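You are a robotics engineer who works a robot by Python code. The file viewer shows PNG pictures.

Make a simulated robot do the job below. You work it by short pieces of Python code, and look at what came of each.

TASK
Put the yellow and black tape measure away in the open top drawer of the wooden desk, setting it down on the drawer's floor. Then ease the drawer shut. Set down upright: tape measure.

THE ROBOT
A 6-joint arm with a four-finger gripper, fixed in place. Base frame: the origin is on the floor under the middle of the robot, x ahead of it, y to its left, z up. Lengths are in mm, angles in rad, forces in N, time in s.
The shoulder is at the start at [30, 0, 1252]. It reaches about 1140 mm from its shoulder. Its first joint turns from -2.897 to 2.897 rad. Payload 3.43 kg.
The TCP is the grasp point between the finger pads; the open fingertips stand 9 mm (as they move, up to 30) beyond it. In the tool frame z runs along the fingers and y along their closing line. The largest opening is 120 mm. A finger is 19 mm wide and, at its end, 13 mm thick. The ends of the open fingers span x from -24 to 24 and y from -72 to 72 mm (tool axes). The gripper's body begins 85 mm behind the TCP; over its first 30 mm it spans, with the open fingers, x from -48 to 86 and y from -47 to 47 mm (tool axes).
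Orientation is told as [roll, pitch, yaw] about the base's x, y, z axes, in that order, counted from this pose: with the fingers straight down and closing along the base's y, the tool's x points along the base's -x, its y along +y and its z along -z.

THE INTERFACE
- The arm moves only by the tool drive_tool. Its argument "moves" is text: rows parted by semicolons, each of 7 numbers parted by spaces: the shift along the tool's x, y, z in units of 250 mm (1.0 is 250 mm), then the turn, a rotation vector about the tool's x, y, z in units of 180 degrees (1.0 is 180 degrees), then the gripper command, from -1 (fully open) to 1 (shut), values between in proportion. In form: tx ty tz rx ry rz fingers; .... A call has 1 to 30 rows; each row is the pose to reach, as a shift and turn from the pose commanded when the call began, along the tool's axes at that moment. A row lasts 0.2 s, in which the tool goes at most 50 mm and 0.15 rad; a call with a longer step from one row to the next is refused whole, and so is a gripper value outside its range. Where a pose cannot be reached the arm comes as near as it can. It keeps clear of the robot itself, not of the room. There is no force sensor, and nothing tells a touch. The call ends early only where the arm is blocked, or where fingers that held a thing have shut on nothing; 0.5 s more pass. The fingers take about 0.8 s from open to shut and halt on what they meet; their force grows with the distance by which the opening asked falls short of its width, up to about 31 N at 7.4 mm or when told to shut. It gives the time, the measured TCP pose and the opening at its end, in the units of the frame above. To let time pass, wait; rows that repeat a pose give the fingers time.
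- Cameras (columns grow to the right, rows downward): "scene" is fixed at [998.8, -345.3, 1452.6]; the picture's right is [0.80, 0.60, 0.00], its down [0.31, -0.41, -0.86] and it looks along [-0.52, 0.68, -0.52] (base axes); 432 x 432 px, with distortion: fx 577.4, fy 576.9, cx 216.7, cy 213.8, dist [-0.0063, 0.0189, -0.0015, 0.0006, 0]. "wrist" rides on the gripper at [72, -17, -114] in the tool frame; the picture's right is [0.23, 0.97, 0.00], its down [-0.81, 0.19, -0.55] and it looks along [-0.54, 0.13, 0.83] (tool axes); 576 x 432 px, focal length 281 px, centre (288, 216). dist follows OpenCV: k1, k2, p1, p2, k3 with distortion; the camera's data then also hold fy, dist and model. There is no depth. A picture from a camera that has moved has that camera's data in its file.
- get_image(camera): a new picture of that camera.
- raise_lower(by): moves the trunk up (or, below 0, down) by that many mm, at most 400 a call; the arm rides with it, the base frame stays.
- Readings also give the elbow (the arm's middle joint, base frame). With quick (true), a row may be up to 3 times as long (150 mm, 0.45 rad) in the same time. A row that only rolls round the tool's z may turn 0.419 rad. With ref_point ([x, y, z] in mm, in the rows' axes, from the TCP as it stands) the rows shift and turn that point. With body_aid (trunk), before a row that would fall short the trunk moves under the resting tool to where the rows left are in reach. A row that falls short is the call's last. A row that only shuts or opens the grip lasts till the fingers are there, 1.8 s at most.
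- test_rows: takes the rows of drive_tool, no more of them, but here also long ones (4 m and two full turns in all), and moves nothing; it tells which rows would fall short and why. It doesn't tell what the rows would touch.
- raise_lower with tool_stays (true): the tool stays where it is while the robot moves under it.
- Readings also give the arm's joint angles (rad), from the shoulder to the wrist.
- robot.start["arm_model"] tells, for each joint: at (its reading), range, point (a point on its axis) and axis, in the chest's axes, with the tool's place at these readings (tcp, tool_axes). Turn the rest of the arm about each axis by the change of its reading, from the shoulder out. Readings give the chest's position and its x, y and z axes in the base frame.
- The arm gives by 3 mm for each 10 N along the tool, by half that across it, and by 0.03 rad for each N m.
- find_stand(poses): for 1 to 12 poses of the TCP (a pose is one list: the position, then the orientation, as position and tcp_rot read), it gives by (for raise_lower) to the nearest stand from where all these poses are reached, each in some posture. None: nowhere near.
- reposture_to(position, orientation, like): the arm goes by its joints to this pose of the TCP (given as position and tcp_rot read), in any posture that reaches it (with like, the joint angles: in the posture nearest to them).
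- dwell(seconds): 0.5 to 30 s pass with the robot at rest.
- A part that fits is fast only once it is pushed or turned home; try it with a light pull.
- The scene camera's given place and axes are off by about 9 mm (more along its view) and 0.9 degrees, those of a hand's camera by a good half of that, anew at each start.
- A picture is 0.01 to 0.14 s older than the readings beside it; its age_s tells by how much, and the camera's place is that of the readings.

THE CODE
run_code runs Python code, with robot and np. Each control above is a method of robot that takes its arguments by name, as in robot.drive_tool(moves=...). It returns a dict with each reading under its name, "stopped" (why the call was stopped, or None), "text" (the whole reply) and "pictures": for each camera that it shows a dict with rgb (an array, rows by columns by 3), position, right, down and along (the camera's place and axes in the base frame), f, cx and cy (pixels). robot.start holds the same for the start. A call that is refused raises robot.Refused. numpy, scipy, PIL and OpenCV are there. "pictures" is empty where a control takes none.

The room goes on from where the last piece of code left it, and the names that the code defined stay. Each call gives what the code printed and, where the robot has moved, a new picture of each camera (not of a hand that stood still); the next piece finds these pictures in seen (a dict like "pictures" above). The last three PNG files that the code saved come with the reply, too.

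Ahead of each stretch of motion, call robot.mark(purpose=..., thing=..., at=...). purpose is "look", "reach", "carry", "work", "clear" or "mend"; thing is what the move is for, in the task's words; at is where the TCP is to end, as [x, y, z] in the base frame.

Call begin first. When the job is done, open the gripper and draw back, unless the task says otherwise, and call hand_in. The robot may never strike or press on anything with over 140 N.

Request:
begin()

```text
The code runs in /workdir/runs/start0.
t: 0.0
position: [19.0, 657.9, 1036.5]
tcp_rot: [-0.001, 0.0, -0.001]
finger_gap: 119.5
joint angles: [-1.588, 0.75, 0.0, 2.367, 0.0, 1.567, 1.588]
elbow: [22.6, 285.1, 1558.5]
trunk travel left (down, up): [-239.0, 301.0]
chest position: [0.6, 5.3, 1252.3]
chest axes: [[1.0, -0.0002, -0.0003], [0.0002, 1.0, -0.0039], [0.0003, 0.0039, 1.0]]
at 0 s; pictures: scene, wrist
```

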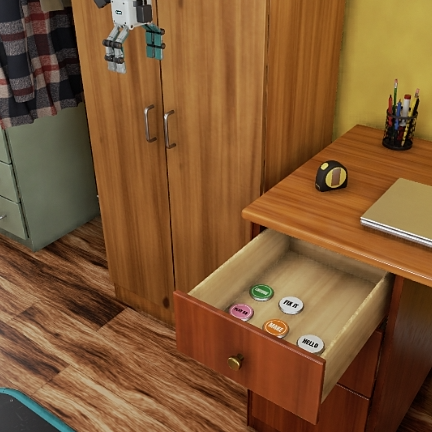

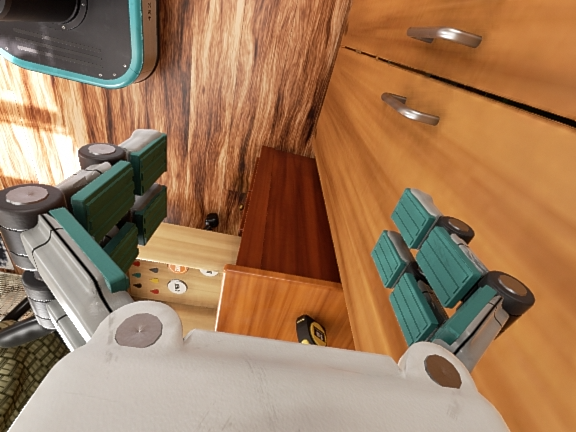

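```python
from PIL import Image
import cv2
s=robot.start
for k,v in s.items():
    if k!='pictures': print(k,v)
for c,p in s['pictures'].items():
    print(c,{k:v for k,v in p.items() if k!='rgb'})
Image.fromarray(s['pictures']['scene']['rgb']).resize((1296,1296),Image.LANCZOS).save('scene.png')
Image.fromarray(s['pictures']['wrist']['rgb']).resize((1440,1080),Image.LANCZOS).save('wrist.png')
```

```text
stopped None
text t: 0.0
position: [19.0, 657.9, 1036.5]
tcp_rot: [-0.001, 0.0, -0.001]
finger_gap: 119.5
joint angles: [-1.588, 0.75, 0.0, 2.367, 0.0, 1.567, 1.588]
elbow: [22.6, 285.1, 1558.5]
trunk travel left (down, up): [-239.0, 301.0]
chest position: [0.6, 5.3, 1252.3]
chest axes: [[1.0, -0.0002, -0.0003], [0.0002, 1.0, -0.0039], [0.0003, 0.0039, 1.0]]
t 0.0
position [19.0, 657.9, 1036.5]
tcp_rot [-0.001, 0.0, -0.001]
finger_gap 119.5
joint angles [-1.588, 0.75, 0.0, 2.367, 0.0, 1.567, 1.588]
elbow [22.6, 285.1, 1558.5]
trunk travel left (down, up) [-239.0, 301.0]
chest position [0.6, 5.3, 1252.3]
chest axes [[1.0, -0.0002, -0.0003], [0.0002, 1.0, -0.0039], [0.0003, 0.0039, 1.0]]
arm_model {'at': [-1.58773, 0.75119, 0.0, 2.36597, -0.00017, 1.56783, 1.58773], 'range': [[-2.86234, 2.86234], [-0.90757, 1.46608], [0.0, 0.0], [0.48869, 2.9147], [-2.86234, 2.86234], [-2.00713, 2.00713], [-3.00197, 3.00197]], 'point': [[29.7, -4.2, -174.3], [29.6, -4.9, 0.7], [28.1, 79.9, 92.3], [24.7, 277.8, 305.9], [20.3, 547.7, 32.8], [18.6, 647.7, 33.2], [18.6, 648.1, -31.8]], 'axis': [[0.0003, 0.0039, -1.0], [0.0, 0.0, 0.0], [0.0, 0.0, 0.0], [0.0, 0.0, 0.0], [-0.0169, 0.9999, 0.0039], [-0.9999, -0.0169, -0.0005], [0.0004, 0.0068, -1.0]], 'slides': [False, False, False, False, False, False, False], 'tcp': [18.7, 649.4, -209.8], 'tool_axes': [[-1.0, 0.0001, -0.0004], [0.0001, 1.0, 0.0068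], [0.0004, 0.0068, -1.0]]}
scene {'position': array([ 998.8, -345.3, 1452.6]), 'right': array([0.7981, 0.6026, 0.    ]), 'down': array([ 0.3105, -0.4112, -0.857 ]), 'along': array([-0.5164,  0.684 , -0.5153]), 'f': 577.4, 'cx': 216.7, 'cy': 213.8, 'fy': 576.9, 'dist': array([-0.0063,  0.0189, -0.0015,  0.0006,  0.    ]), 'model': 'radial', 'age_s': 0.097}
wrist {'position': array([ -53.6,  641.2, 1148.9]), 'right': array([-0.23  ,  0.9732, -0.0016]), 'down': array([0.8105, 0.1925, 0.5531]), 'along': array([ 0.5386,  0.1259, -0.8331]), 'f': 281.2, 'cx': 288.0, 'cy': 216.0, 'age_s': 0.022}
at 0 s; pictures: scene.png, wrist.png
```

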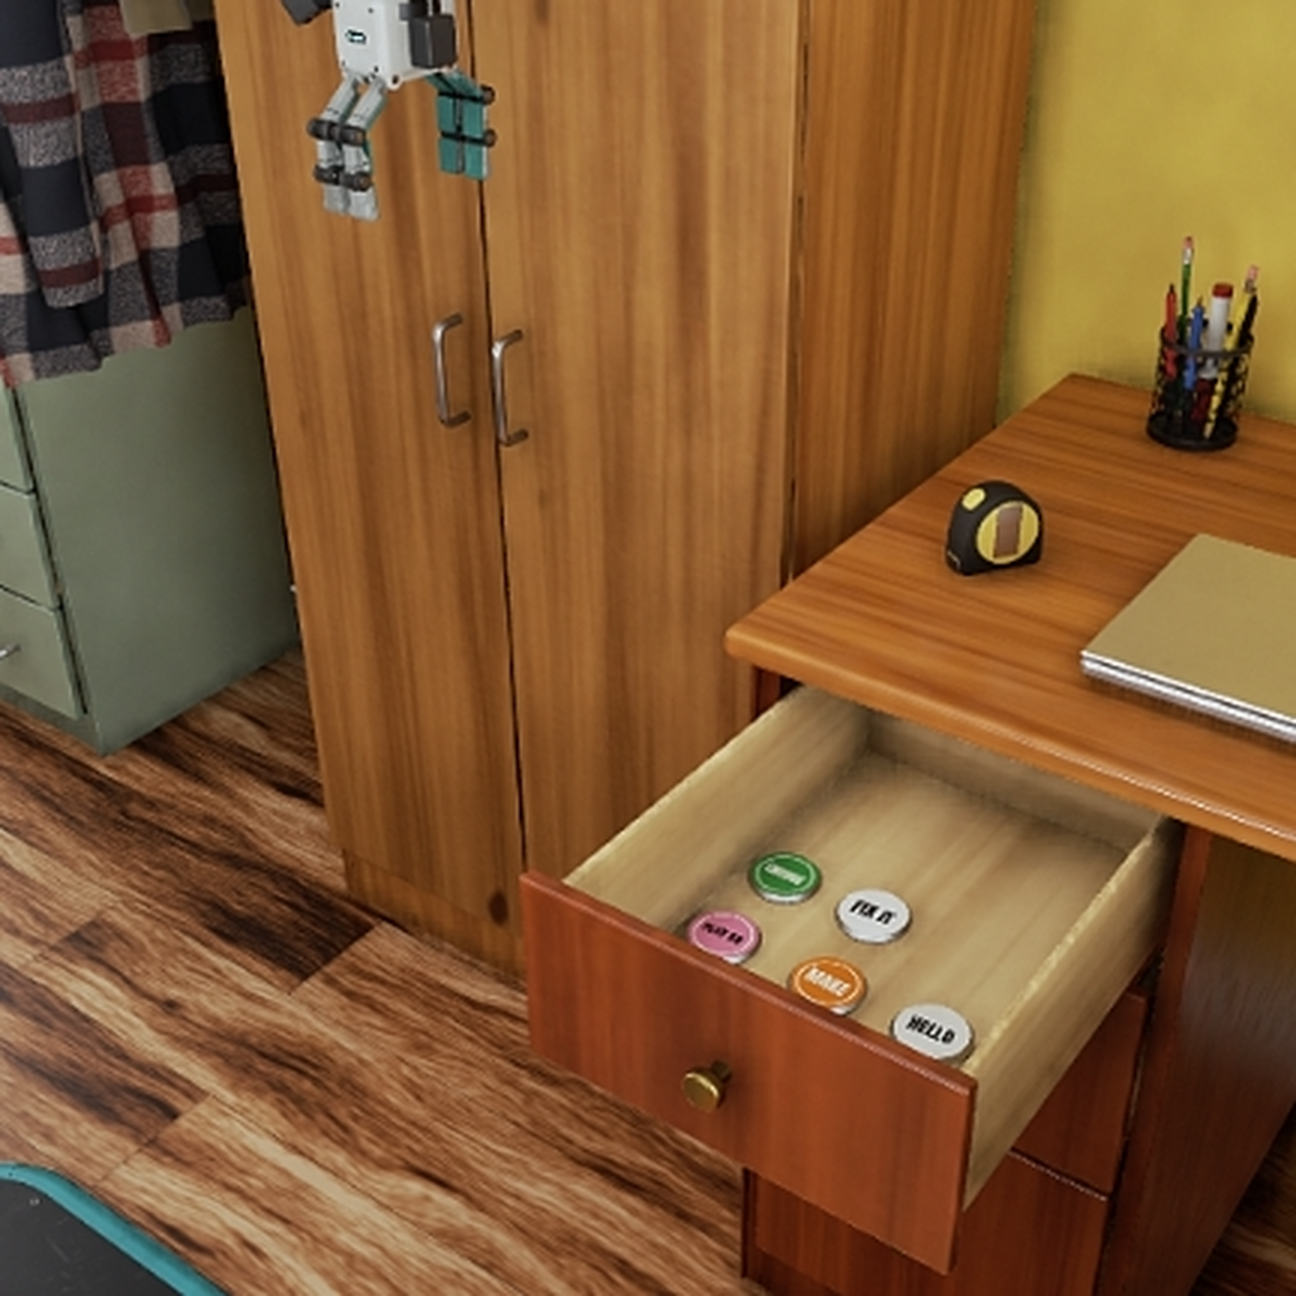

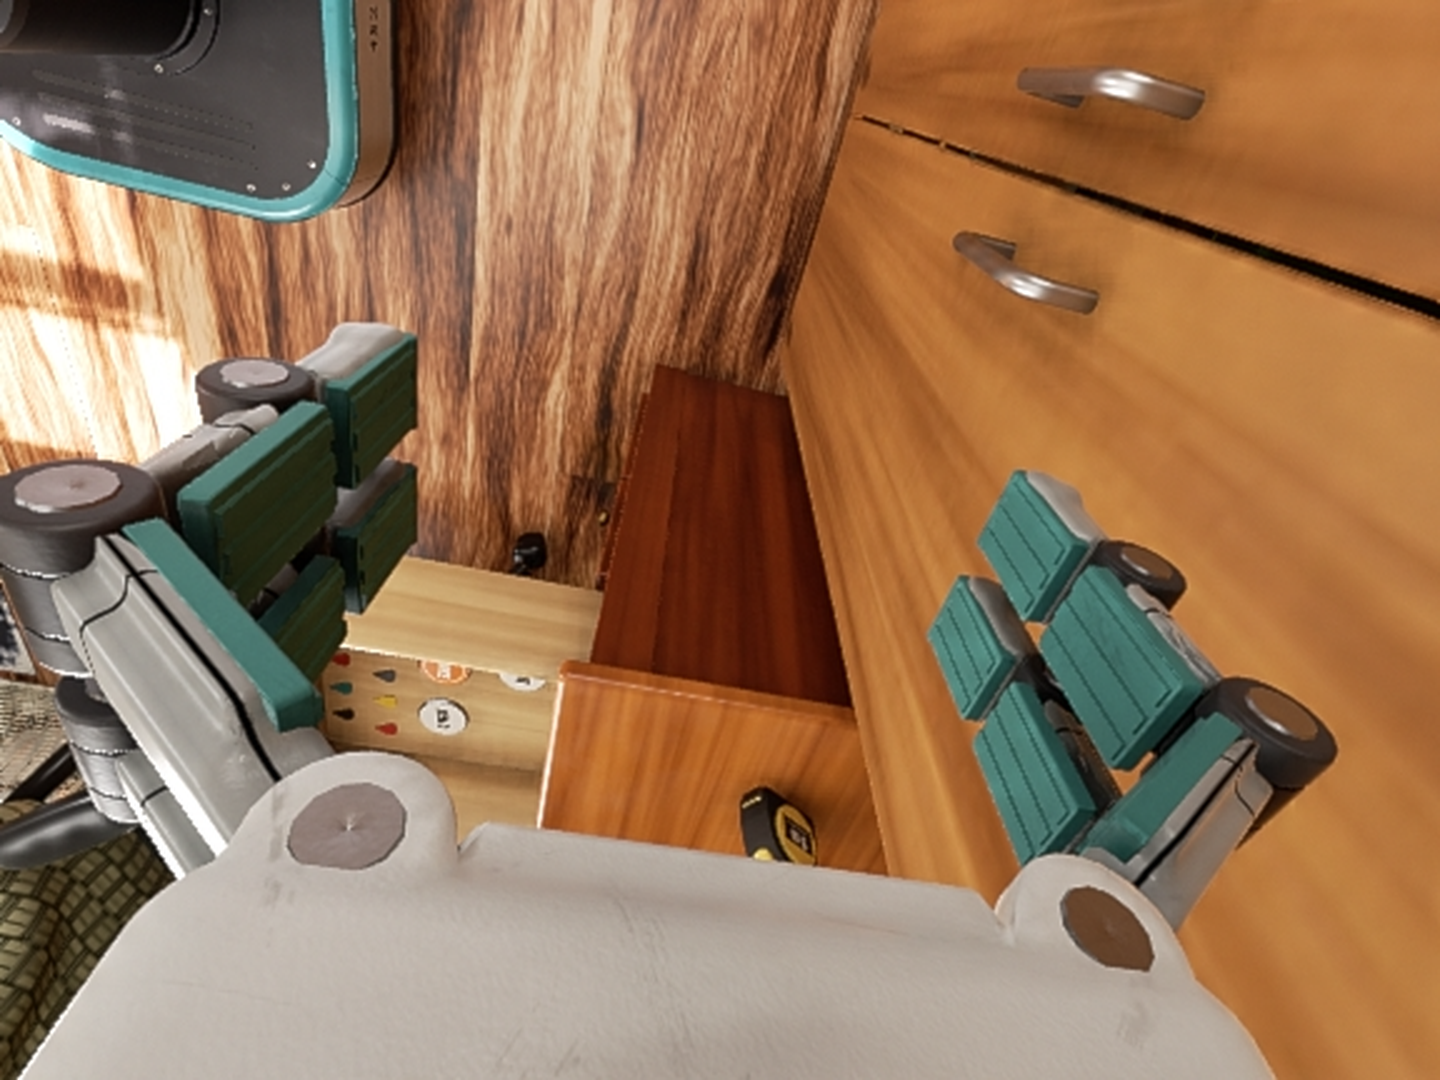

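```python
from scipy.spatial.transform import Rotation as Rot
S0=s['pictures']['scene'];W0=s['pictures']['wrist']
def ray(p,u,v):
    K=np.array([[p['f'],0,p['cx']],[0,p.get('fy',p['f']),p['cy']],[0,0,1]])
    d=np.array(p.get('dist',np.zeros(5)),float)
    x,y=cv2.undistortPoints(np.array([[[u,v]]],float),K,d)[0,0]
    r=x*np.array(p['right'])+y*np.array(p['down'])+np.array(p['along'])
    return np.array(p['position'],float),r/np.linalg.norm(r)
def proj(p,X):
    d=np.array(X,float)-p['position']
    c=np.array([d@p['right'],d@p['down'],d@p['along']])
    K=np.array([[p['f'],0,p['cx']],[0,p.get('fy',p['f']),p['cy']],[0,0,1]])
    return cv2.projectPoints(c[None],np.zeros(3),np.zeros(3),K,np.array(p.get('dist',np.zeros(5)),float))[0][0,0]
def tri(*obs):
    A=np.zeros((3,3));b=np.zeros(3);rs=[]
    for p,u,v in obs:
        o,r=ray(p,u,v);M=np.eye(3)-np.outer(r,r);A+=M;b+=M@o;rs.append((o,M))
    X=np.linalg.solve(A,b)
    return X.round(1),[round(float(np.linalg.norm(M@(X-o))),1) for o,M in rs]
def onz(p,u,v,z):
    o,r=ray(p,u,v);return (o+r*(z-o[2])/r[2]).round(1)
from PIL import ImageDraw
def crop(p,box,sc,name,pts=[],step=10):
    x0,y0,x1,y1=box
    im=Image.fromarray(p['rgb']).crop(box).resize(((x1-x0)*sc,(y1-y0)*sc),Image.BICUBIC)
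    d=ImageDraw.Draw(im)
    for x in range((x0//step+1)*step,x1,step):
        X=(x-x0+.5)*sc;d.line([X,0,X,8],fill='cyan');d.text((X+2,8),str(x),fill='cyan')
    for y in range((y0//step+1)*step,y1,step):
        Y=(y-y0+.5)*sc;d.line([0,Y,8,Y],fill='cyan');d.text((10,Y-4),str(y),fill='cyan')
    for x in range((x0//step+1)*step,x1,step):
        for y in range((y0//step+1)*step,y1,step):
            X=(x-x0+.5)*sc;Y=(y-y0+.5)*sc;d.ellipse([X-1,Y-1,X+1,Y+1],fill='cyan')
    for u,v in pts:
        X=(u-x0+.5)*sc;Y=(v-y0+.5)*sc;d.ellipse([X-4,Y-4,X+4,Y+4],outline='magenta',width=2)
    im.save(name)
crop(S0,(300,145,365,205),16,'a.png')
crop(W0,(120,210,360,360),6,'b.png')
crop(S0,(165,195,410,432),5,'c.png')
print('corner',tri((S0,242.5,210.5),(W0,225,267)))
print('hello',tri((S0,310.3,343),(W0,177,286.3)))
print('make',tri((S0,275.3,326.5),(W0,177.7,266.5)))
print('fixit',tri((S0,290.6,304),(W0,209,269.5)))
```

```text
corner (array([343.6, 614.7, 760. ]), [5.8, 5.8])
hello (array([613.4, 478.7, 598.8]), [7.1, 7.1])
make (array([529.9, 478.6, 600.9]), [4.7, 4.7])
fixit (array([519.3, 560.8, 603.1]), [4.5, 4.5])
at 0 s; pictures: a.png, b.png, c.png
```

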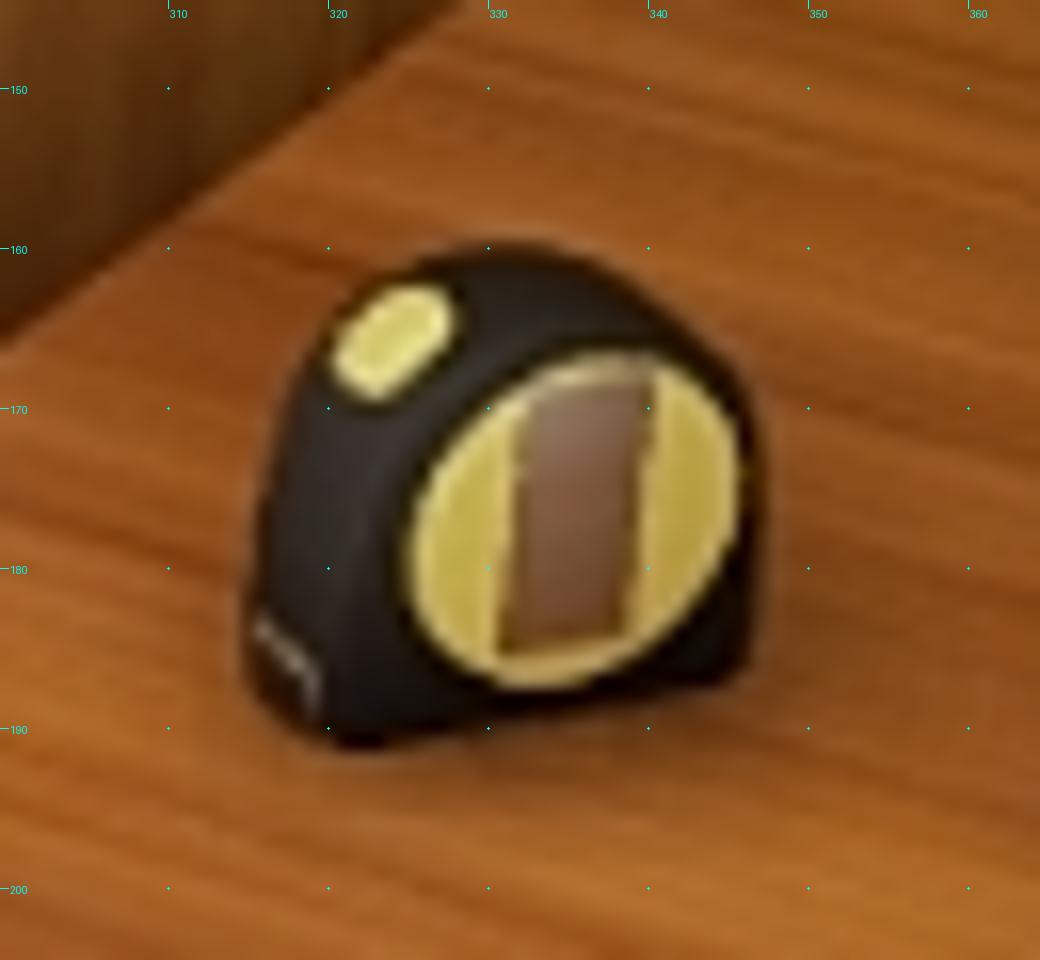

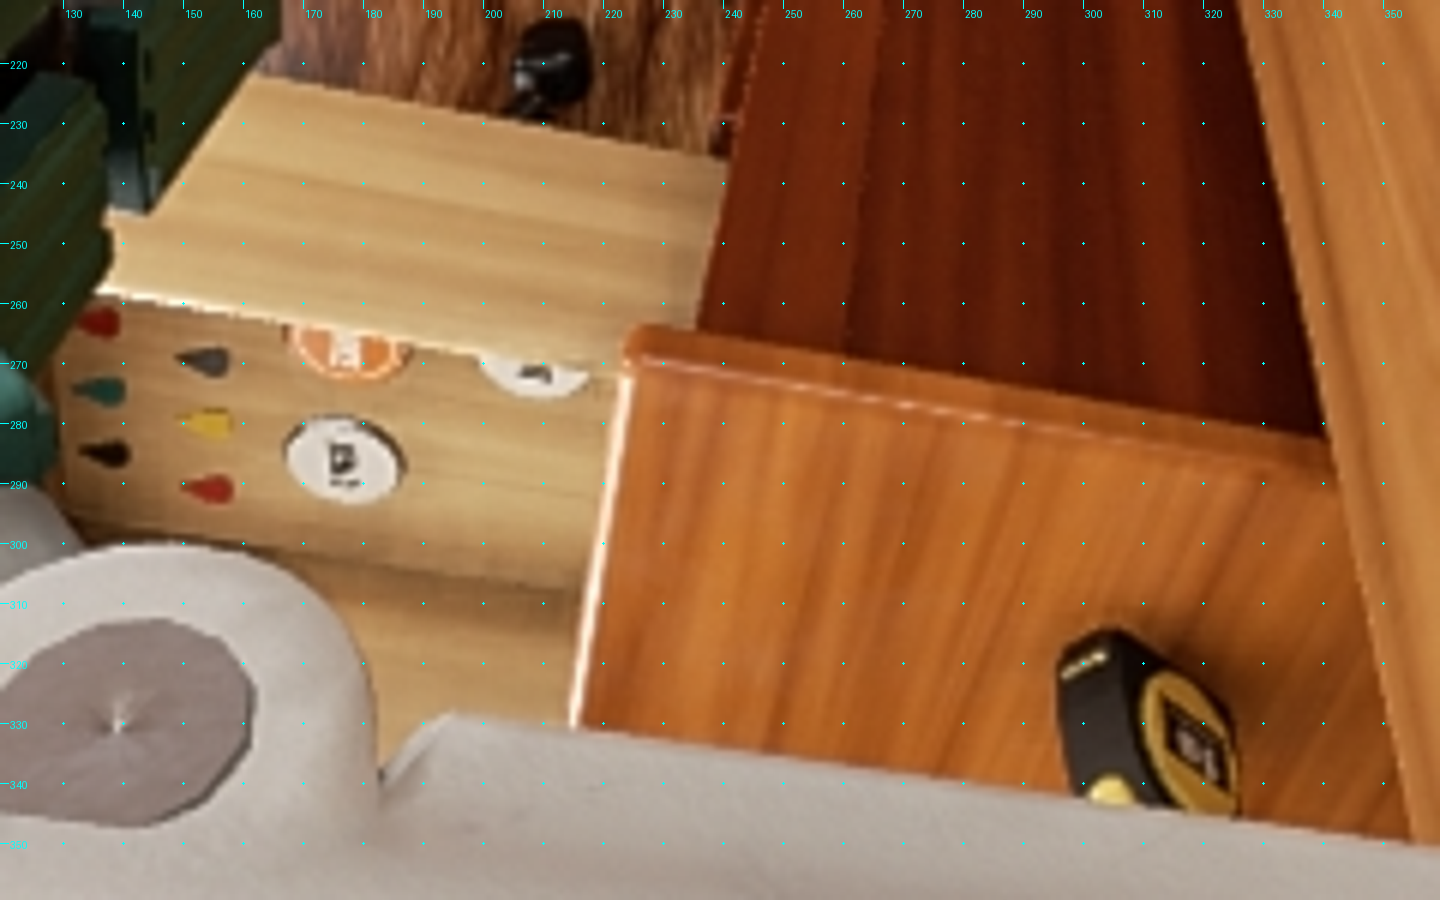

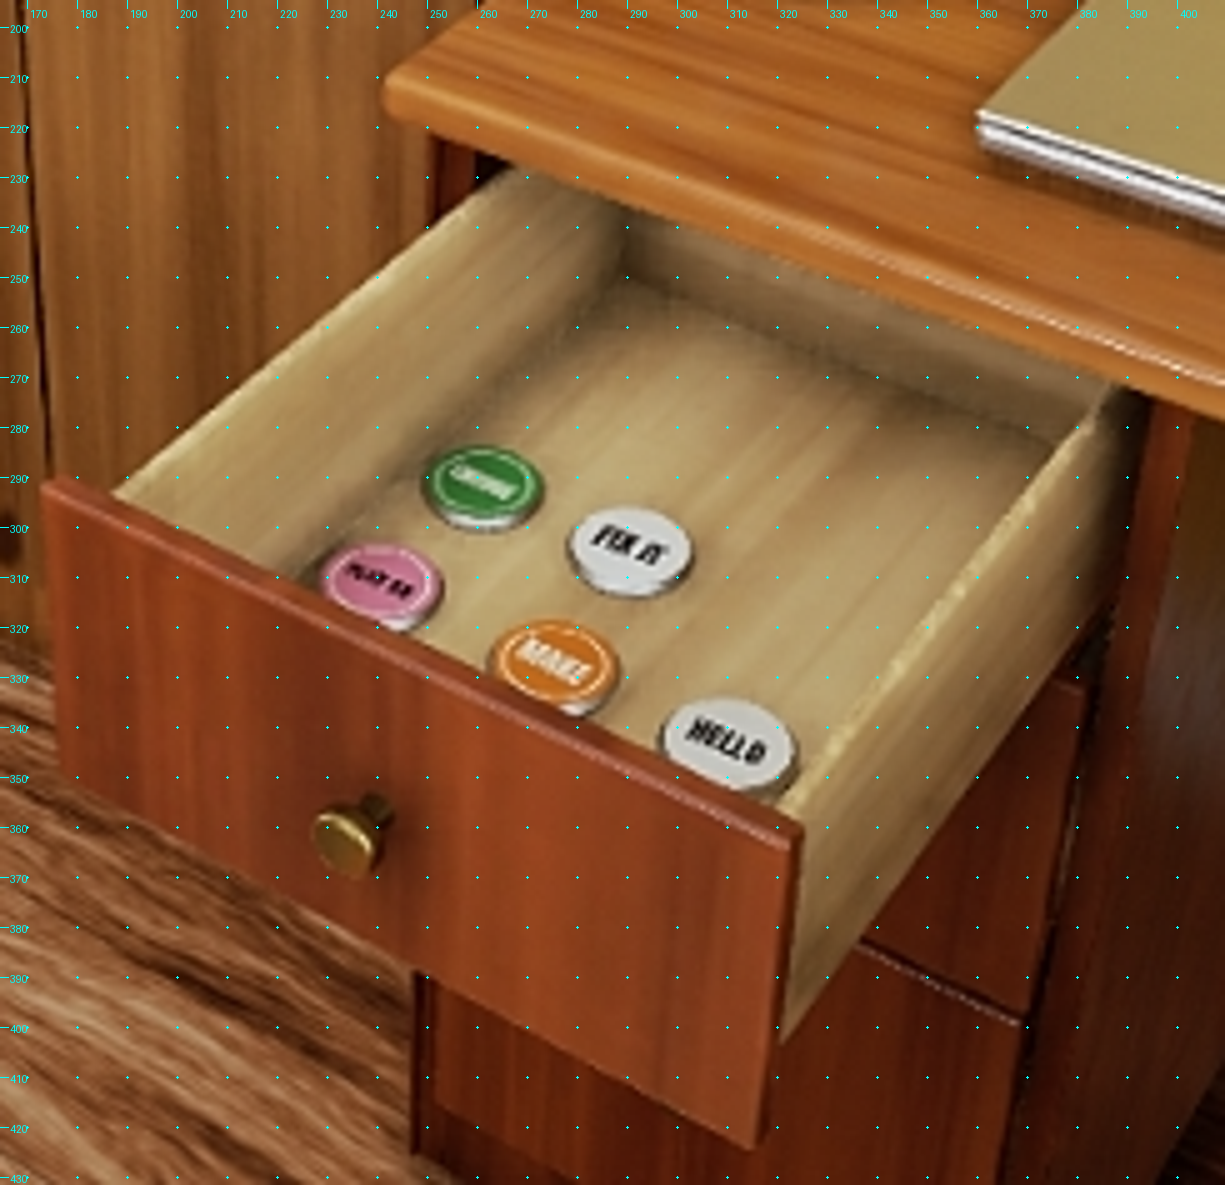

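```python
print('tab',tri((S0,317.5,185.5),(W0,300,320)))
print('button',tri((S0,322.5,168),(W0,304,340)))
for z in (750,760):
  print('z',z)
  for n,uv in dict(corner=(242.5,210),fr=(409,271),bl=(357,124.5),tb1=(322,191.5),tb2=(345.5,187),tb3=(315,187),lap=(360,222),lap2=(399,181),pen=(397,145)).items(): print(n,onz(S0,*uv,z))
  for n,uv in dict(corner=(224,269),fr=(215,330),bl=(342,291),tb=(305,314),tb2=(296,319)).items(): print('W',n,onz(W0,*uv,z))
for z in (710,720,730):
  print('z',z)
  for n,uv in dict(fl=(173.5,292),fr=(323,364),sl0=(187.5,293.5),sl1=(267,229),sr0=(322,355),sr1=(387,272)).items(): print(n,onz(S0,*uv,z))
  for n,uv in dict(sl0=(137,258),sl1=(221,271)).items(): print('W',n,onz(W0,*uv,z))
for n,uv in dict(bl=(290,251),br=(376,283),l=(228,305)).items(): print(n,onz(S0,*uv,592))
for n,uv in dict(g=(261,291),p=(240.5,311),f=(290.6,304),m=(275.3,326.5),h=(310.3,343)).items(): print(n,onz(S0,*uv,600))
print('wardrobe', onz(S0,116,297,0),onz(S0,174,326,0),onz(W0,344,47,0),onz(W0,314,140,0))
print('handle',tri((S0,168,112),(W0,415,114)),tri((S0,174,146),(W0,404,98)))
print('tcp',proj(S0,s['position']), proj(S0,np.array(s['position'])+[0,-66,-9]),proj(S0,np.array(s['position'])+[0,66,-9]))
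crop(S0,(85,0,185,90),12,'a.png',pts=[proj(S0,np.array(s['position'])+[x,y,-9]) for x in(-24,24) for y in (-72,-60,60,72)])
crop(W0,(0,0,576,432),2,'b.png',pts=[proj(W0,np.array(s['position'])+[x,y,-9]) for x in(-24,-5,5,24) for y in (-60,60)],step=50)
```

```text
tab (array([443.5, 788.6, 780.3]), [8.6, 8.6])
button (array([447.5, 796.9, 824.2]), [10.0, 10.0])
z 750
corner [333.2 638.5 750. ]
fr [741.7 642.1 750. ]
bl [ 318.6 1295.4  750. ]
tb1 [441.  834.5 750. ]
tb2 [477.5 892.  750. ]
tb3 [415.2 845.  750. ]
lap [580.8 757.  750. ]
lap2 [ 574.1 1005.8  750. ]
pen [ 481.5 1220.6  750. ]
W corner [353.6 608.7 750. ]
W fr [554.1 609.3 750. ]
W bl [359.7 853.  750. ]
W tb [449.1 798.  750. ]
W tb2 [470.8 783.  750. ]
z 760
corner [342.7 624.5 760. ]
fr [745.4 628.1 760. ]
bl [ 328.3 1272.1  760. ]
tb1 [448.9 817.7 760. ]
tb2 [485.  874.4 760. ]
tb3 [423.5 828.1 760. ]
lap [586.7 741.3 760. ]
lap2 [580.2 986.6 760. ]
pen [ 488.9 1198.3  760. ]
W corner [343.4 609.5 760. ]
W fr [538.8 610.1 760. ]
W bl [349.3 847.7 760. ]
W tb [436.5 794.1 760. ]
W tb2 [457.7 779.4 760. ]
z 710
fl [370.9 340.3 710. ]
fr [708.9 346.  710. ]
sl0 [396.7 353.8 710. ]
sl1 [393.2 656.5 710. ]
sr0 [697.2 364.3 710. ]
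sr1 [690.9 666.6 710. ]
W sl0 [404.9 425.8 710. ]
W sl1 [401.9 599.8 710. ]
z 720
fl [379.3 331.1 720. ]
fr [712.8 336.7 720. ]
sl0 [404.8 344.4 720. ]
sl1 [401.3 643.  720. ]
sr0 [701.2 354.8 720. ]
sr1 [695. 653. 720.]
W sl0 [394.5 430.7 720. ]
W sl1 [391.5 600.8 720. ]
z 730
fl [387.8 321.8 730. ]
fr [716.7 327.4 730. ]
sl0 [412.9 334.9 730. ]
sl1 [409.5 629.5 730. ]
sr0 [705.3 345.2 730. ]
sr1 [699.2 639.4 730. ]
W sl0 [384.  435.6 730. ]
W sl1 [381.1 601.7 730. ]
bl [403.  761.7 592. ]
br [638.5 769.5 592. ]
l [401.6 488.6 592. ]
g [439.2 568.3 600. ]
p [441.7 481.  600. ]
f [518.8 569.5 600. ]
m [531.1 484.7 600. ]
h [616.4 485.6 600. ]
wardrobe [-389.8  835.3    0. ] [-97.9 845.7   0. ] [-48.  842.3   0. ] [295.1 832.8   0. ]
handle (array([-15.4, 774. , 874. ]), [1.2, 1.2]) (array([-17.6, 800.4, 763.8]), [2.4, 2.4])
tcp [143.86812052  65.98338793] [124.90234217  76.33674039] [162.12522205  63.33064312]
at 0 s; pictures: a.png, b.png
```

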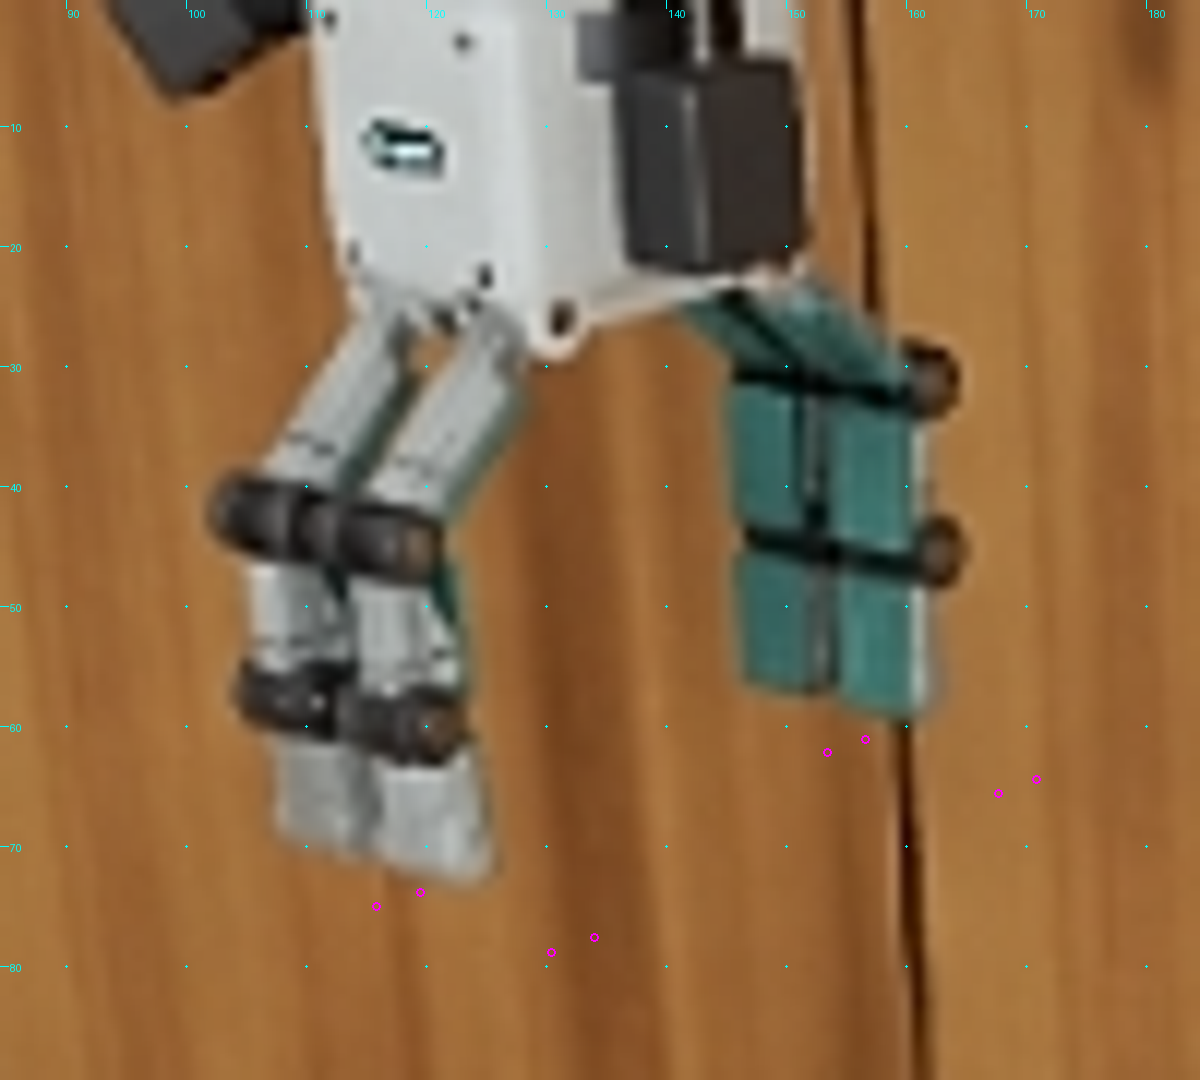

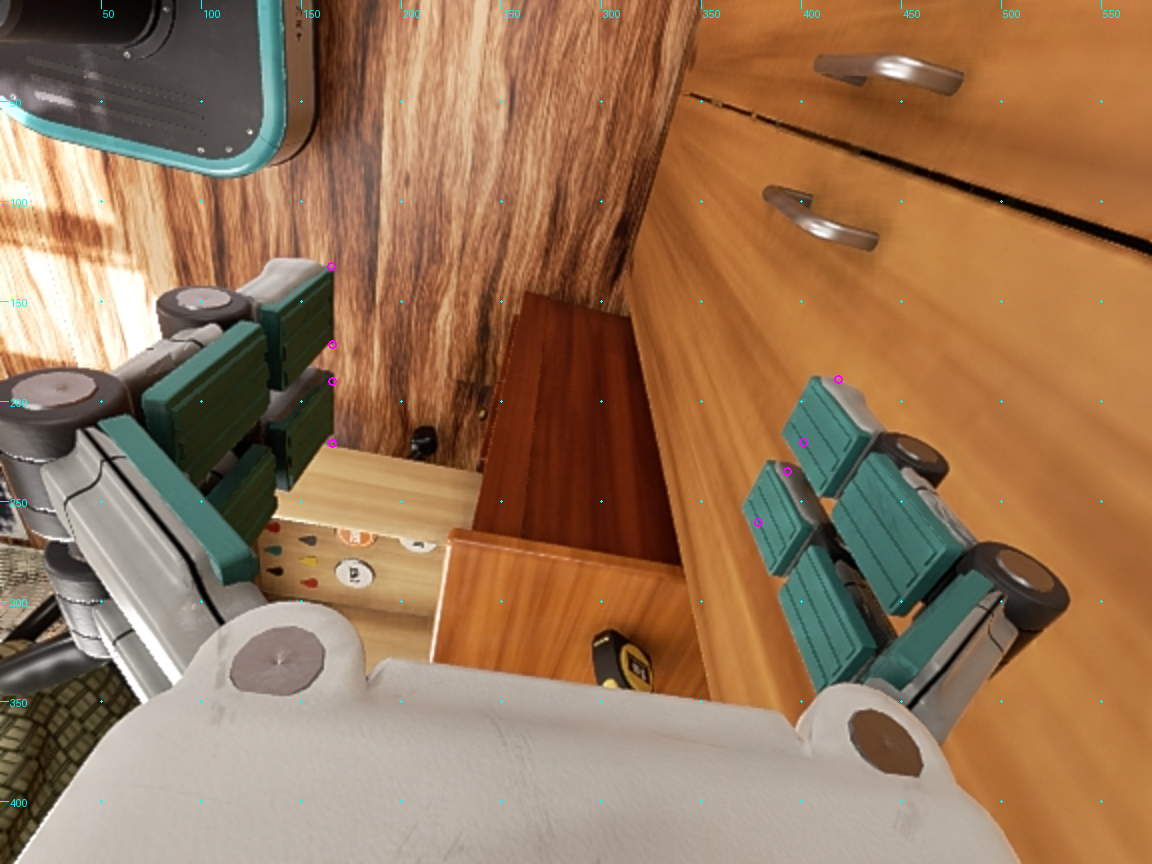

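```python
from scipy.optimize import least_squares
R0=np.diag([-1.,1,-1])
def Rtool(rpy): return Rot.from_euler('xyz',rpy).as_matrix()@R0
def adj(p,d):
    q=dict(p);C=np.array([p['right'],p['down'],p['along']]).T
    C2=C@Rot.from_rotvec(d[3:6]).as_matrix()
    q['position']=np.array(p['position'])+C@d[:3];q['right'],q['down'],q['along']=C2.T
    return q
P0=np.array(s['position'])
known=[(S0,'s',P0+[-24,-72,-9],(107.7,69)),(S0,'s',P0+[24,-72,-9],(122.5,73)),(S0,'s',P0+[-24,60,-9],(146.5,56.3)),(S0,'s',P0+[24,60,-9],(160.3,59.5))]
pts={'corner':[(S0,'s',242.5,210.5),(W0,'w',224,269)],
 'hello':[(S0,'s',310.3,343),(W0,'w',176.7,286.3)],
 'make':[(S0,'s',275.3,326.5),(W0,'w',177.7,266)],
 'fixit':[(S0,'s',290.6,304),(W0,'w',209,269)],
 'tab':[(S0,'s',317.5,185.3),(W0,'w',300,320)],
 }
def ba(extra=None):
    names=list(pts)
    X0=np.concatenate([np.zeros(12)]+[tri(*[(p,u,v) for p,c,u,v in pts[n]])[0] for n in names])
    def res(x):
        D={'s':x[:6],'w':x[6:12]}
        r=list(x[:3]/[5,5,9])+list(x[3:6]/.01)+list(x[6:9]/3)+list(x[9:12]/.006)
        for p,c,X,uv in known: r+=list((proj(adj(p,D[c]),X)-uv)/(1. if c=='s' else 3.))
        for i,n in enumerate(names):
            for p,c,u,v in pts[n]: r+=list((proj(adj(p,D[c]),x[12+3*i:15+3*i])-(u,v))/.8)
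        if extra: r+=extra(D,{n:x[12+3*i:15+3*i] for i,n in enumerate(names)})
        return np.array(r)
    o=least_squares(res,X0,x_scale=np.r_[[1]*3,[.001]*3,[1]*3,[.001]*3,np.ones(3*len(names))])
    x=o.x;print('cost',o.cost,'S',x[:6].round(4),'W',x[6:12].round(4))
    D={'s':x[:6],'w':x[6:12]}
    for i,n in enumerate(names): print(n,x[12+3*i:15+3*i].round(1),[(proj(adj(p,D[c]),x[12+3*i:15+3*i])-(u,v)).round(1).tolist() for p,c,u,v in pts[n]])
    return D
D=ba()
S=adj(S0,D['s']);W=adj(W0,D['w'])
for z in (745,):
  print('z',z)
  for n,uv in dict(corner=(242.5,210),fr=(409,271),bl=(357,124.5),tb1=(322,191.5),tb2=(345.5,187),tb3=(315,187),lap=(360,222),lap2=(399,181),pen=(397,145)).items(): print(n,onz(S,*uv,z))
  for n,uv in dict(corner=(224,269),fr=(215,330),bl=(342,291),tb=(305,314),tb2=(296,319)).items(): print('W',n,onz(W,*uv,z))
print('wardrobe', onz(S,116,297,0),onz(S,174,326,0),onz(W,344,47,0),onz(W,314,140,0))
def ony(p,u,v,y):
    o,r=ray(p,u,v);return (o+r*(y-o[1])/r[1]).round(1)
for y in (800,820,840): print(ony(S,268,10,y),ony(S,262,190,y))
```

```text
cost 5.385587547777068 S [ 1.7384  2.062   4.7492 -0.0094  0.0071  0.0143] W [ 1.9575e+00  3.0941e+00 -1.0537e+00 -7.1000e-03  3.9000e-03 -1.4000e-03]
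corner [362.3 614.3 751.5] [[-0.4, 0.3], [0.2, 0.3]]
hello [628.4 477.1 591.6] [[-0.2, 0.1], [0.1, 0.2]]
make [544.  477.7 592. ] [[0.1, -0.1], [-0.1, -0.1]]
fixit [534.  561.1 592.6] [[0.3, -0.2], [-0.3, -0.4]]
tab [460.6 794.4 768.7] [[-0.3, 0.4], [0.2, 0.3]]
z 745
corner [355.2 626.7 745. ]
fr [757.6 624.2 745. ]
bl [ 356.9 1255.1  745. ]
tb1 [465.8 814.1 745. ]
tb2 [502.9 868.6 745. ]
tb3 [440.7 824.6 745. ]
lap [601.4 737.4 745. ]
lap2 [599.9 976.1 745. ]
pen [ 514.  1181.7  745. ]
W corner [368.2 613.3 745. ]
W fr [575.7 614.4 745. ]
W bl [374.6 864.3 745. ]
W tb [467.2 808.3 745. ]
W tb2 [489.7 792.9 745. ]
wardrobe [-359.7  824.6    0. ] [-70.8 830.6   0. ] [-39.8 849.9   0. ] [305.  841.9   0. ]
[ 298.8  800.  1160.7] [300.8 800.  702.3]
[ 286.5  820.  1155.7] [288.6 820.  689.2]
[ 274.3  840.  1150.6] [276.3 840.  676.2]
at 0 s; pictures: none, as the robot has not moved
```

```python
d2r=np.pi/180
cmd={'p':np.array(s['position'],float),'R':Rtool(s['tcp_rot']),'g':-1.}
def g_of(gap): return float(np.clip(1-gap/60,-1,1))
def rows(path):
    out=[]
    for p,R,g in path:
        t=cmd['R'].T@(np.array(p)-cmd['p'])/250
        r=Rot.from_matrix(cmd['R'].T@R).as_rotvec()/np.pi
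        out.append(' '.join('%.5f'%v for v in [*t,*r,g]))
    return '; '.join(out)
for lean in (15,20,25,30,35):
    Rg=Rtool([0,-lean*d2r,56*d2r]);G=np.array([478,838,797.])
    poses=[[*G,0,-lean*d2r,56*d2r],[*(G+[0,0,60]),0,-lean*d2r,56*d2r],[625,565,630,0,-lean*d2r,90*d2r],[560,250,660,0,-50*d2r,90*d2r],[560,590,660,0,-50*d2r,90*d2r]]
    poses=[[float(v) for v in p] for p in poses]
    print(lean,robot.find_stand(poses=poses)['text'])
    print(robot.test_rows(moves=rows([(G-110*Rg[:,2],Rg,-1),(G,Rg,-1)]))['text'])
for z in (700,710,720):
  print('z',z)
  for n,uv in dict(fl=(173.5,292),fr=(323,364),sl0=(187.5,293.5),sl1=(267,229),sr0=(322,355),sr1=(387,272)).items(): print(n,onz(S,*uv,z))
  for n,uv in dict(sl0=(137,258),sl1=(221,271)).items(): print('W',n,onz(W,*uv,z))
```

```text
15 by: None
would fall short: row 2 (row 2: joint 2 at its end (1 is at the shoulder); short by 102.0 mm and 0.0 rad; the last pose is in reach with the trunk moved by -200.0 mm; with body_aid the robot looks for a place from which the rows are in reach)
20 by: None
would fall short: row 2 (row 2: joint 2 at its end (1 is at the shoulder); short by 74.0 mm and 0.0 rad; the last pose is in reach with the trunk moved by -150.0 mm; with body_aid the robot looks for a place from which the rows are in reach)
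25 by: None
would fall short: row 2 (row 2: joint 2 at its end (1 is at the shoulder); short by 58.0 mm and 0.0 rad; the last pose is in reach with the trunk moved by -100.0 mm; with body_aid the robot looks for a place from which the rows are in reach)
30 by: None
would fall short: row 2 (row 2: joint 2 at its end (1 is at the shoulder); short by 46.0 mm and 0.0 rad; the last pose is in reach with the trunk moved by -150.0 mm; with body_aid the robot looks for a place from which the rows are in reach)
35 by: None
would fall short: row 2 (row 2: joint 2 at its end (1 is at the shoulder); short by 40.0 mm and 0.0 rad; the last pose is in reach with the trunk moved by -100.0 mm; with body_aid the robot looks for a place from which the rows are in reach)
z 700
fl [380.5 340.6 700. ]
fr [717.8 341.4 700. ]
sl0 [406.6 353.5 700. ]
sl1 [410.1 650.3 700. ]
sr0 [706.4 359.6 700. ]
sr1 [705.7 655.7 700. ]
W sl0 [425.4 424.3 700. ]
W sl1 [422.4 604.1 700. ]
z 710
fl [388.8 331.5 710. ]
fr [721.6 332.3 710. ]
sl0 [414.5 344.3 710. ]
sl1 [418. 637. 710.]
sr0 [710.3 350.2 710. ]
sr1 [709.6 642.3 710. ]
W sl0 [414.8 429.2 710. ]
W sl1 [411.9 605.  710. ]
z 720
fl [397.  322.4 720. ]
fr [725.3 323.2 720. ]
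sl0 [422.5 335.  720. ]
sl1 [425.9 623.7 720. ]
sr0 [714.2 340.9 720. ]
sr1 [713.5 629.  720. ]
W sl0 [404.3 434.  720. ]
W sl1 [401.4 605.9 720. ]
at 0 s; pictures: scene, wrist
```

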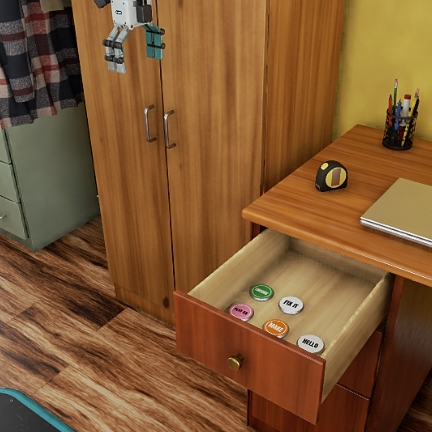

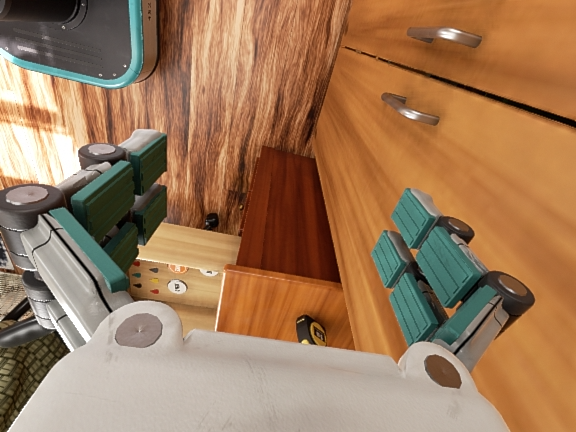

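```python
def ik(p,R,zs):
    w=np.array(p)-243*R[:,2]
    d=w[:2]-[30,0];r=np.linalg.norm(d)-100;h=w[2]-zs
    L1,L2=416,384;Dd=np.hypot(r,h)
    if Dd>L1+L2: return None
    a=np.arctan2(r,h)
    j2=a-np.arccos((L1**2+Dd**2-L2**2)/(2*L1*Dd));j4=a+np.arccos((L2**2+Dd**2-L1**2)/(2*L2*Dd))
    return round(j2,2),round(j4,2),round(Dd)
print(ik(P0,R0,1252))
for zs in (1020,1050):
  print(zs)
  for lean in (15,20,25):
    Rg=Rtool([0,-lean*d2r,56*d2r]);Rp=Rtool([0,-lean*d2r,90*d2r])
    print(lean,ik(G,Rg,zs),ik(G+[0,0,70],Rg,zs),ik(G-110*Rg[:,2],Rg,zs),ik([625,565,630],Rp,zs))
  for lean in (30,35,40,45,50):
    Rp=Rtool([0,-lean*d2r,90*d2r])
    print('push',lean,[ik([x,y,690],Rp,zs) for x in (560,620) for y in (255,590)])
for pl in (35,40,45):
    poses=[[*G,0,-20*d2r,56*d2r],[*(G+[0,0,60]),0,-20*d2r,56*d2r],[625,565,630,0,-20*d2r,90*d2r],[560,255,690,0,-pl*d2r,90*d2r],[560,590,690,0,-pl*d2r,90*d2r]]
    print(pl,robot.find_stand(poses=[[float(v) for v in p] for p in poses])['text'])
```

```text
(np.float64(0.76), np.float64(2.36), 559)
1020
15 (np.float64(1.39), np.float64(1.74), 788) (np.float64(1.33), np.float64(1.62), 792) (np.float64(1.15), np.float64(1.71), 769) (np.float64(1.3), np.float64(2.33), 696)
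20 (np.float64(1.29), np.float64(1.86), 768) (np.float64(1.22), np.float64(1.75), 771) (np.float64(1.04), np.float64(1.84), 738) (np.float64(1.29), np.float64(2.38), 685)
25 (np.float64(1.23), np.float64(1.95), 748) (np.float64(1.14), np.float64(1.85), 751) (np.float64(0.97), np.float64(1.94), 709) (np.float64(1.28), np.float64(2.42), 675)
push 30 [(np.float64(0.93), np.float64(2.84), 462), (np.float64(1.11), np.float64(2.48), 619), (np.float64(0.98), np.float64(2.72), 519), (np.float64(1.19), np.float64(2.37), 664)]
push 35 [(np.float64(0.96), np.float64(2.87), 461), (np.float64(1.12), np.float64(2.53), 610), (np.float64(1.01), np.float64(2.74), 518), (np.float64(1.19), np.float64(2.41), 656)]
push 40 [(np.float64(0.99), np.float64(2.9), 462), (np.float64(1.13), np.float64(2.57), 602), (np.float64(1.03), np.float64(2.77), 519), (np.float64(1.2), np.float64(2.45), 648)]
push 45 [(np.float64(1.02), np.float64(2.93), 464), (np.float64(1.14), np.float64(2.61), 596), (np.float64(1.06), np.float64(2.79), 520), (np.float64(1.21), np.float64(2.49), 643)]
push 50 [(np.float64(1.06), np.float64(2.95), 468), (np.float64(1.17), np.float64(2.64), 592), (np.float64(1.1), np.float64(2.81), 524), (np.float64(1.23), np.float64(2.52), 639)]
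1050
15 (np.float64(1.43), np.float64(1.78), 788) (np.float64(1.35), np.float64(1.67), 789) (np.float64(1.17), np.float64(1.77), 764) (np.float64(1.36), np.float64(2.36), 703)
20 (np.float64(1.33), np.float64(1.9), 768) (np.float64(1.24), np.float64(1.8), 769) (np.float64(1.07), np.float64(1.89), 734) (np.float64(1.35), np.float64(2.4), 693)
25 (np.float64(1.27), np.float64(1.99), 749) (np.float64(1.18), np.float64(1.9), 749) (np.float64(1.0), np.float64(1.99), 705) (np.float64(1.34), np.float64(2.44), 683)
push 30 [(np.float64(1.01), np.float64(2.89), 471), (np.float64(1.17), np.float64(2.52), 626), (np.float64(1.05), np.float64(2.76), 527), (np.float64(1.24), np.float64(2.4), 670)]
push 35 [(np.float64(1.03), np.float64(2.92), 471), (np.float64(1.18), np.float64(2.56), 617), (np.float64(1.07), np.float64(2.78), 526), (np.float64(1.25), np.float64(2.44), 662)]
push 40 [(np.float64(1.06), np.float64(2.94), 472), (np.float64(1.19), np.float64(2.6), 610), (np.float64(1.1), np.float64(2.8), 528), (np.float64(1.26), np.float64(2.48), 656)]
push 45 [(np.float64(1.1), np.float64(2.97), 475), (np.float64(1.21), np.float64(2.64), 605), (np.float64(1.13), np.float64(2.83), 530), (np.float64(1.27), np.float64(2.51), 651)]
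push 50 [(np.float64(1.13), np.float64(2.99), 480), (np.float64(1.23), np.float64(2.67), 602), (np.float64(1.17), np.float64(2.85), 534), (np.float64(1.29), np.float64(2.55), 648)]
35 by: None
40 by: None
45 by: None
at 0 s; pictures: scene, wrist
```

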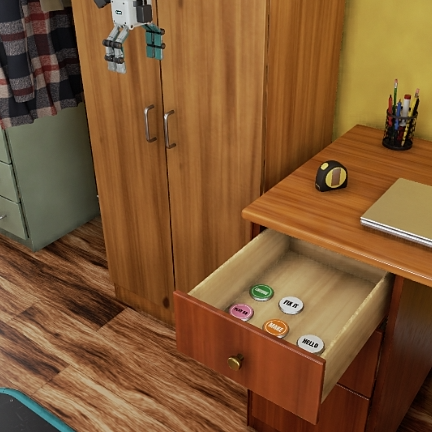

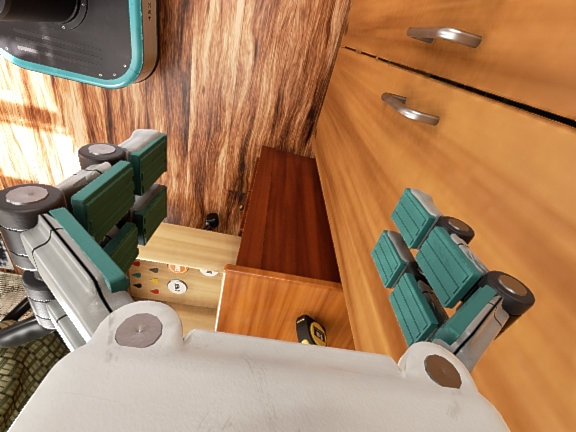

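```python
def fs(*poses): return robot.find_stand(poses=[[float(v) for v in [*p[:3],*(np.array(p[3:])*d2r)]] for p in poses])['text']
for lean in (15,20,25):
    print(lean,fs([*G,0,-lean,56]),fs([*(G+[0,0,60]),0,-lean,56]),fs([625,565,630,0,-lean,90]),fs([*G,0,-lean,56],[*(G+[0,0,60]),0,-lean,56],[625,565,630,0,-lean,90]))
for x in (560,600,640):
  for pl in (25,30,35,45):
    print(x,pl,fs([x,265,690,0,-pl,90]),fs([x,590,690,0,-pl,90]))
```

```text
15 by: None by: None by: -200.0 by: None
20 by: None by: None by: -200.0 by: None
25 by: -200.0 by: -100.0 by: -200.0 by: -200.0
560 25 by: -200.0 by: -200.0
560 30 by: -200.0 by: -200.0
560 35 by: -200.0 by: -200.0
560 45 by: None by: -200.0
600 25 by: -100.0 by: -200.0
600 30 by: -100.0 by: -200.0
600 35 by: -200.0 by: -200.0
600 45 by: -200.0 by: -200.0
640 25 by: -100.0 by: -200.0
640 30 by: -100.0 by: -200.0
640 35 by: -100.0 by: -200.0
640 45 by: -100.0 by: -200.0
at 0 s; pictures: scene, wrist
```

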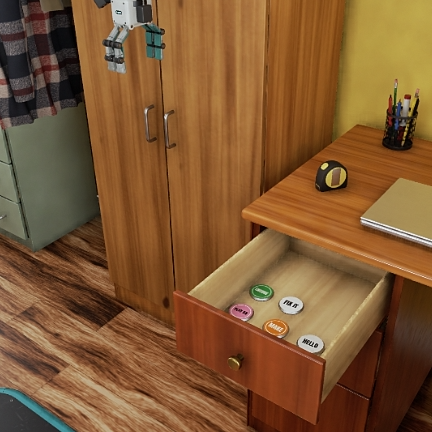

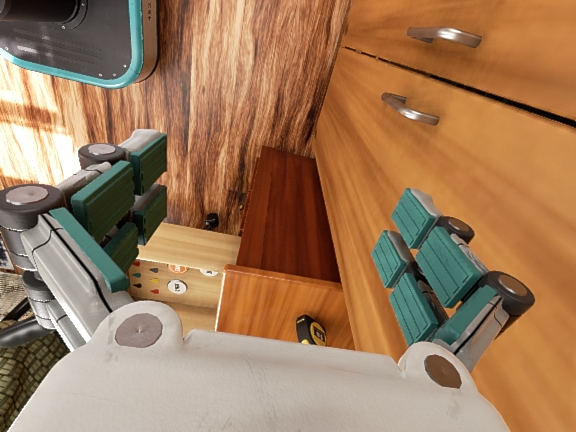

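```python
from scipy.spatial.transform import Slerp
from math import comb
def bez(ctrl,R1,g1,step=40,rstep=.12,ease=True,rspan=(0,1),gspan=(0,1),nmin=2,start=None):
    st=start or (cmd['p'],cmd['R'],cmd['g'])
    C=np.array([st[0]]+[np.array(c,float) for c in ctrl]);n=len(C)-1
    t=np.linspace(0,1,400)
    B=sum(comb(n,i)*((1-t)**(n-i)*t**i)[:,None]*C[i] for i in range(n+1))
    L=np.r_[0,np.cumsum(np.linalg.norm(np.diff(B,axis=0),axis=1))]
    sl=Slerp([0,1],Rot.from_matrix([st[1],R1]))
    for N in range(nmin,60):
        u=np.linspace(0,1,N+1)
        if ease: u=.5*u+.5*(3*u**2-2*u**3)
        P=np.array([np.interp(u*L[-1],L,B[:,k]) for k in range(3)]).T
        ur=np.clip((u-rspan[0])/(rspan[1]-rspan[0]),0,1);ug=np.clip((u-gspan[0])/(gspan[1]-gspan[0]),0,1)
        Rs=sl(ur)
        if np.linalg.norm(np.diff(P,axis=0),axis=1).max()<=step and (Rs[:-1].inv()*Rs[1:]).magnitude().max()<=rstep: break
    return [(P[i],Rs[i].as_matrix(),st[2]+(g1-st[2])*ug[i]) for i in range(1,N+1)]
def go(path,**k):
    r=robot.drive_tool(moves=rows(path),**k)
    print(r['text'])
    if r['stopped']:
        print('STOPPED',r['stopped']);cmd.update(p=np.array(r['position']),R=Rtool(r['tcp_rot']),g=path[-1][2])
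    else: cmd.update(p=np.array(path[-1][0],float),R=path[-1][1],g=path[-1][2])
    print('cmd',cmd['p'].round(1),'err',(np.array(r['position'])-cmd['p']).round(1))
    return r
Rg=Rtool([0,-25*d2r,56*d2r]);H=G-105*Rg[:,2]
robot.mark(purpose='reach',thing='tape measure',at=[float(v) for v in G])
r=robot.raise_lower(by=-220,tool_stays=True);print(r['text'])
cmd.update(p=np.array(r['position'],float),R=Rtool(r['tcp_rot']))
path=bez([(250,610,1036),(400,680,1000),H],Rg,g_of(95),step=46)
print(len(path),[p.round().tolist() for p,_,_ in path])
tr=robot.test_rows(moves=rows(path));print(tr['text'])
if not r['stopped'] and 'would fall short' not in tr['text']:
    r=go(path)
```

```text
t: 0.5
position: [19.7, 656.4, 1036.3]
tcp_rot: [-0.001, 0.0, -0.001]
finger_gap: 119.5
joint angles: [-1.587, 0.75, 0.0, 2.365, 0.0, 1.569, 1.587]
elbow: [26.3, 282.2, 1556.6]
out of reach, approached as far as the arm can: row 1
trunk travel left (down, up): [-237.0, 303.0]
chest position: [0.6, 5.2, 1252.3]
chest axes: [[1.0, 0.0, -0.0003], [-0.0001, 1.0, -0.0039], [0.0003, 0.0039, 1.0]]
15 [[40.0, 653.0, 1036.0], [67.0, 648.0, 1036.0], [99.0, 645.0, 1035.0], [135.0, 642.0, 1033.0], [175.0, 642.0, 1029.0], [216.0, 646.0, 1024.0], [259.0, 653.0, 1016.0], [299.0, 665.0, 1006.0], [337.0, 681.0, 992.0], [371.0, 701.0, 976.0], [398.0, 723.0, 958.0], [419.0, 746.0, 939.0], [435.0, 768.0, 921.0], [446.0, 786.0, 905.0], [453.0, 801.0, 892.0]]
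would fall short: row 1, 2, 3, 4, 5 (row 1: the arm would meet the robot's body; short by 17.0 mm and 0.035 rad; another posture of the arm reaches the last pose; with body_aid the robot looks for a place from which the rows are in reach)
at 1 s; pictures: scene, wrist
```

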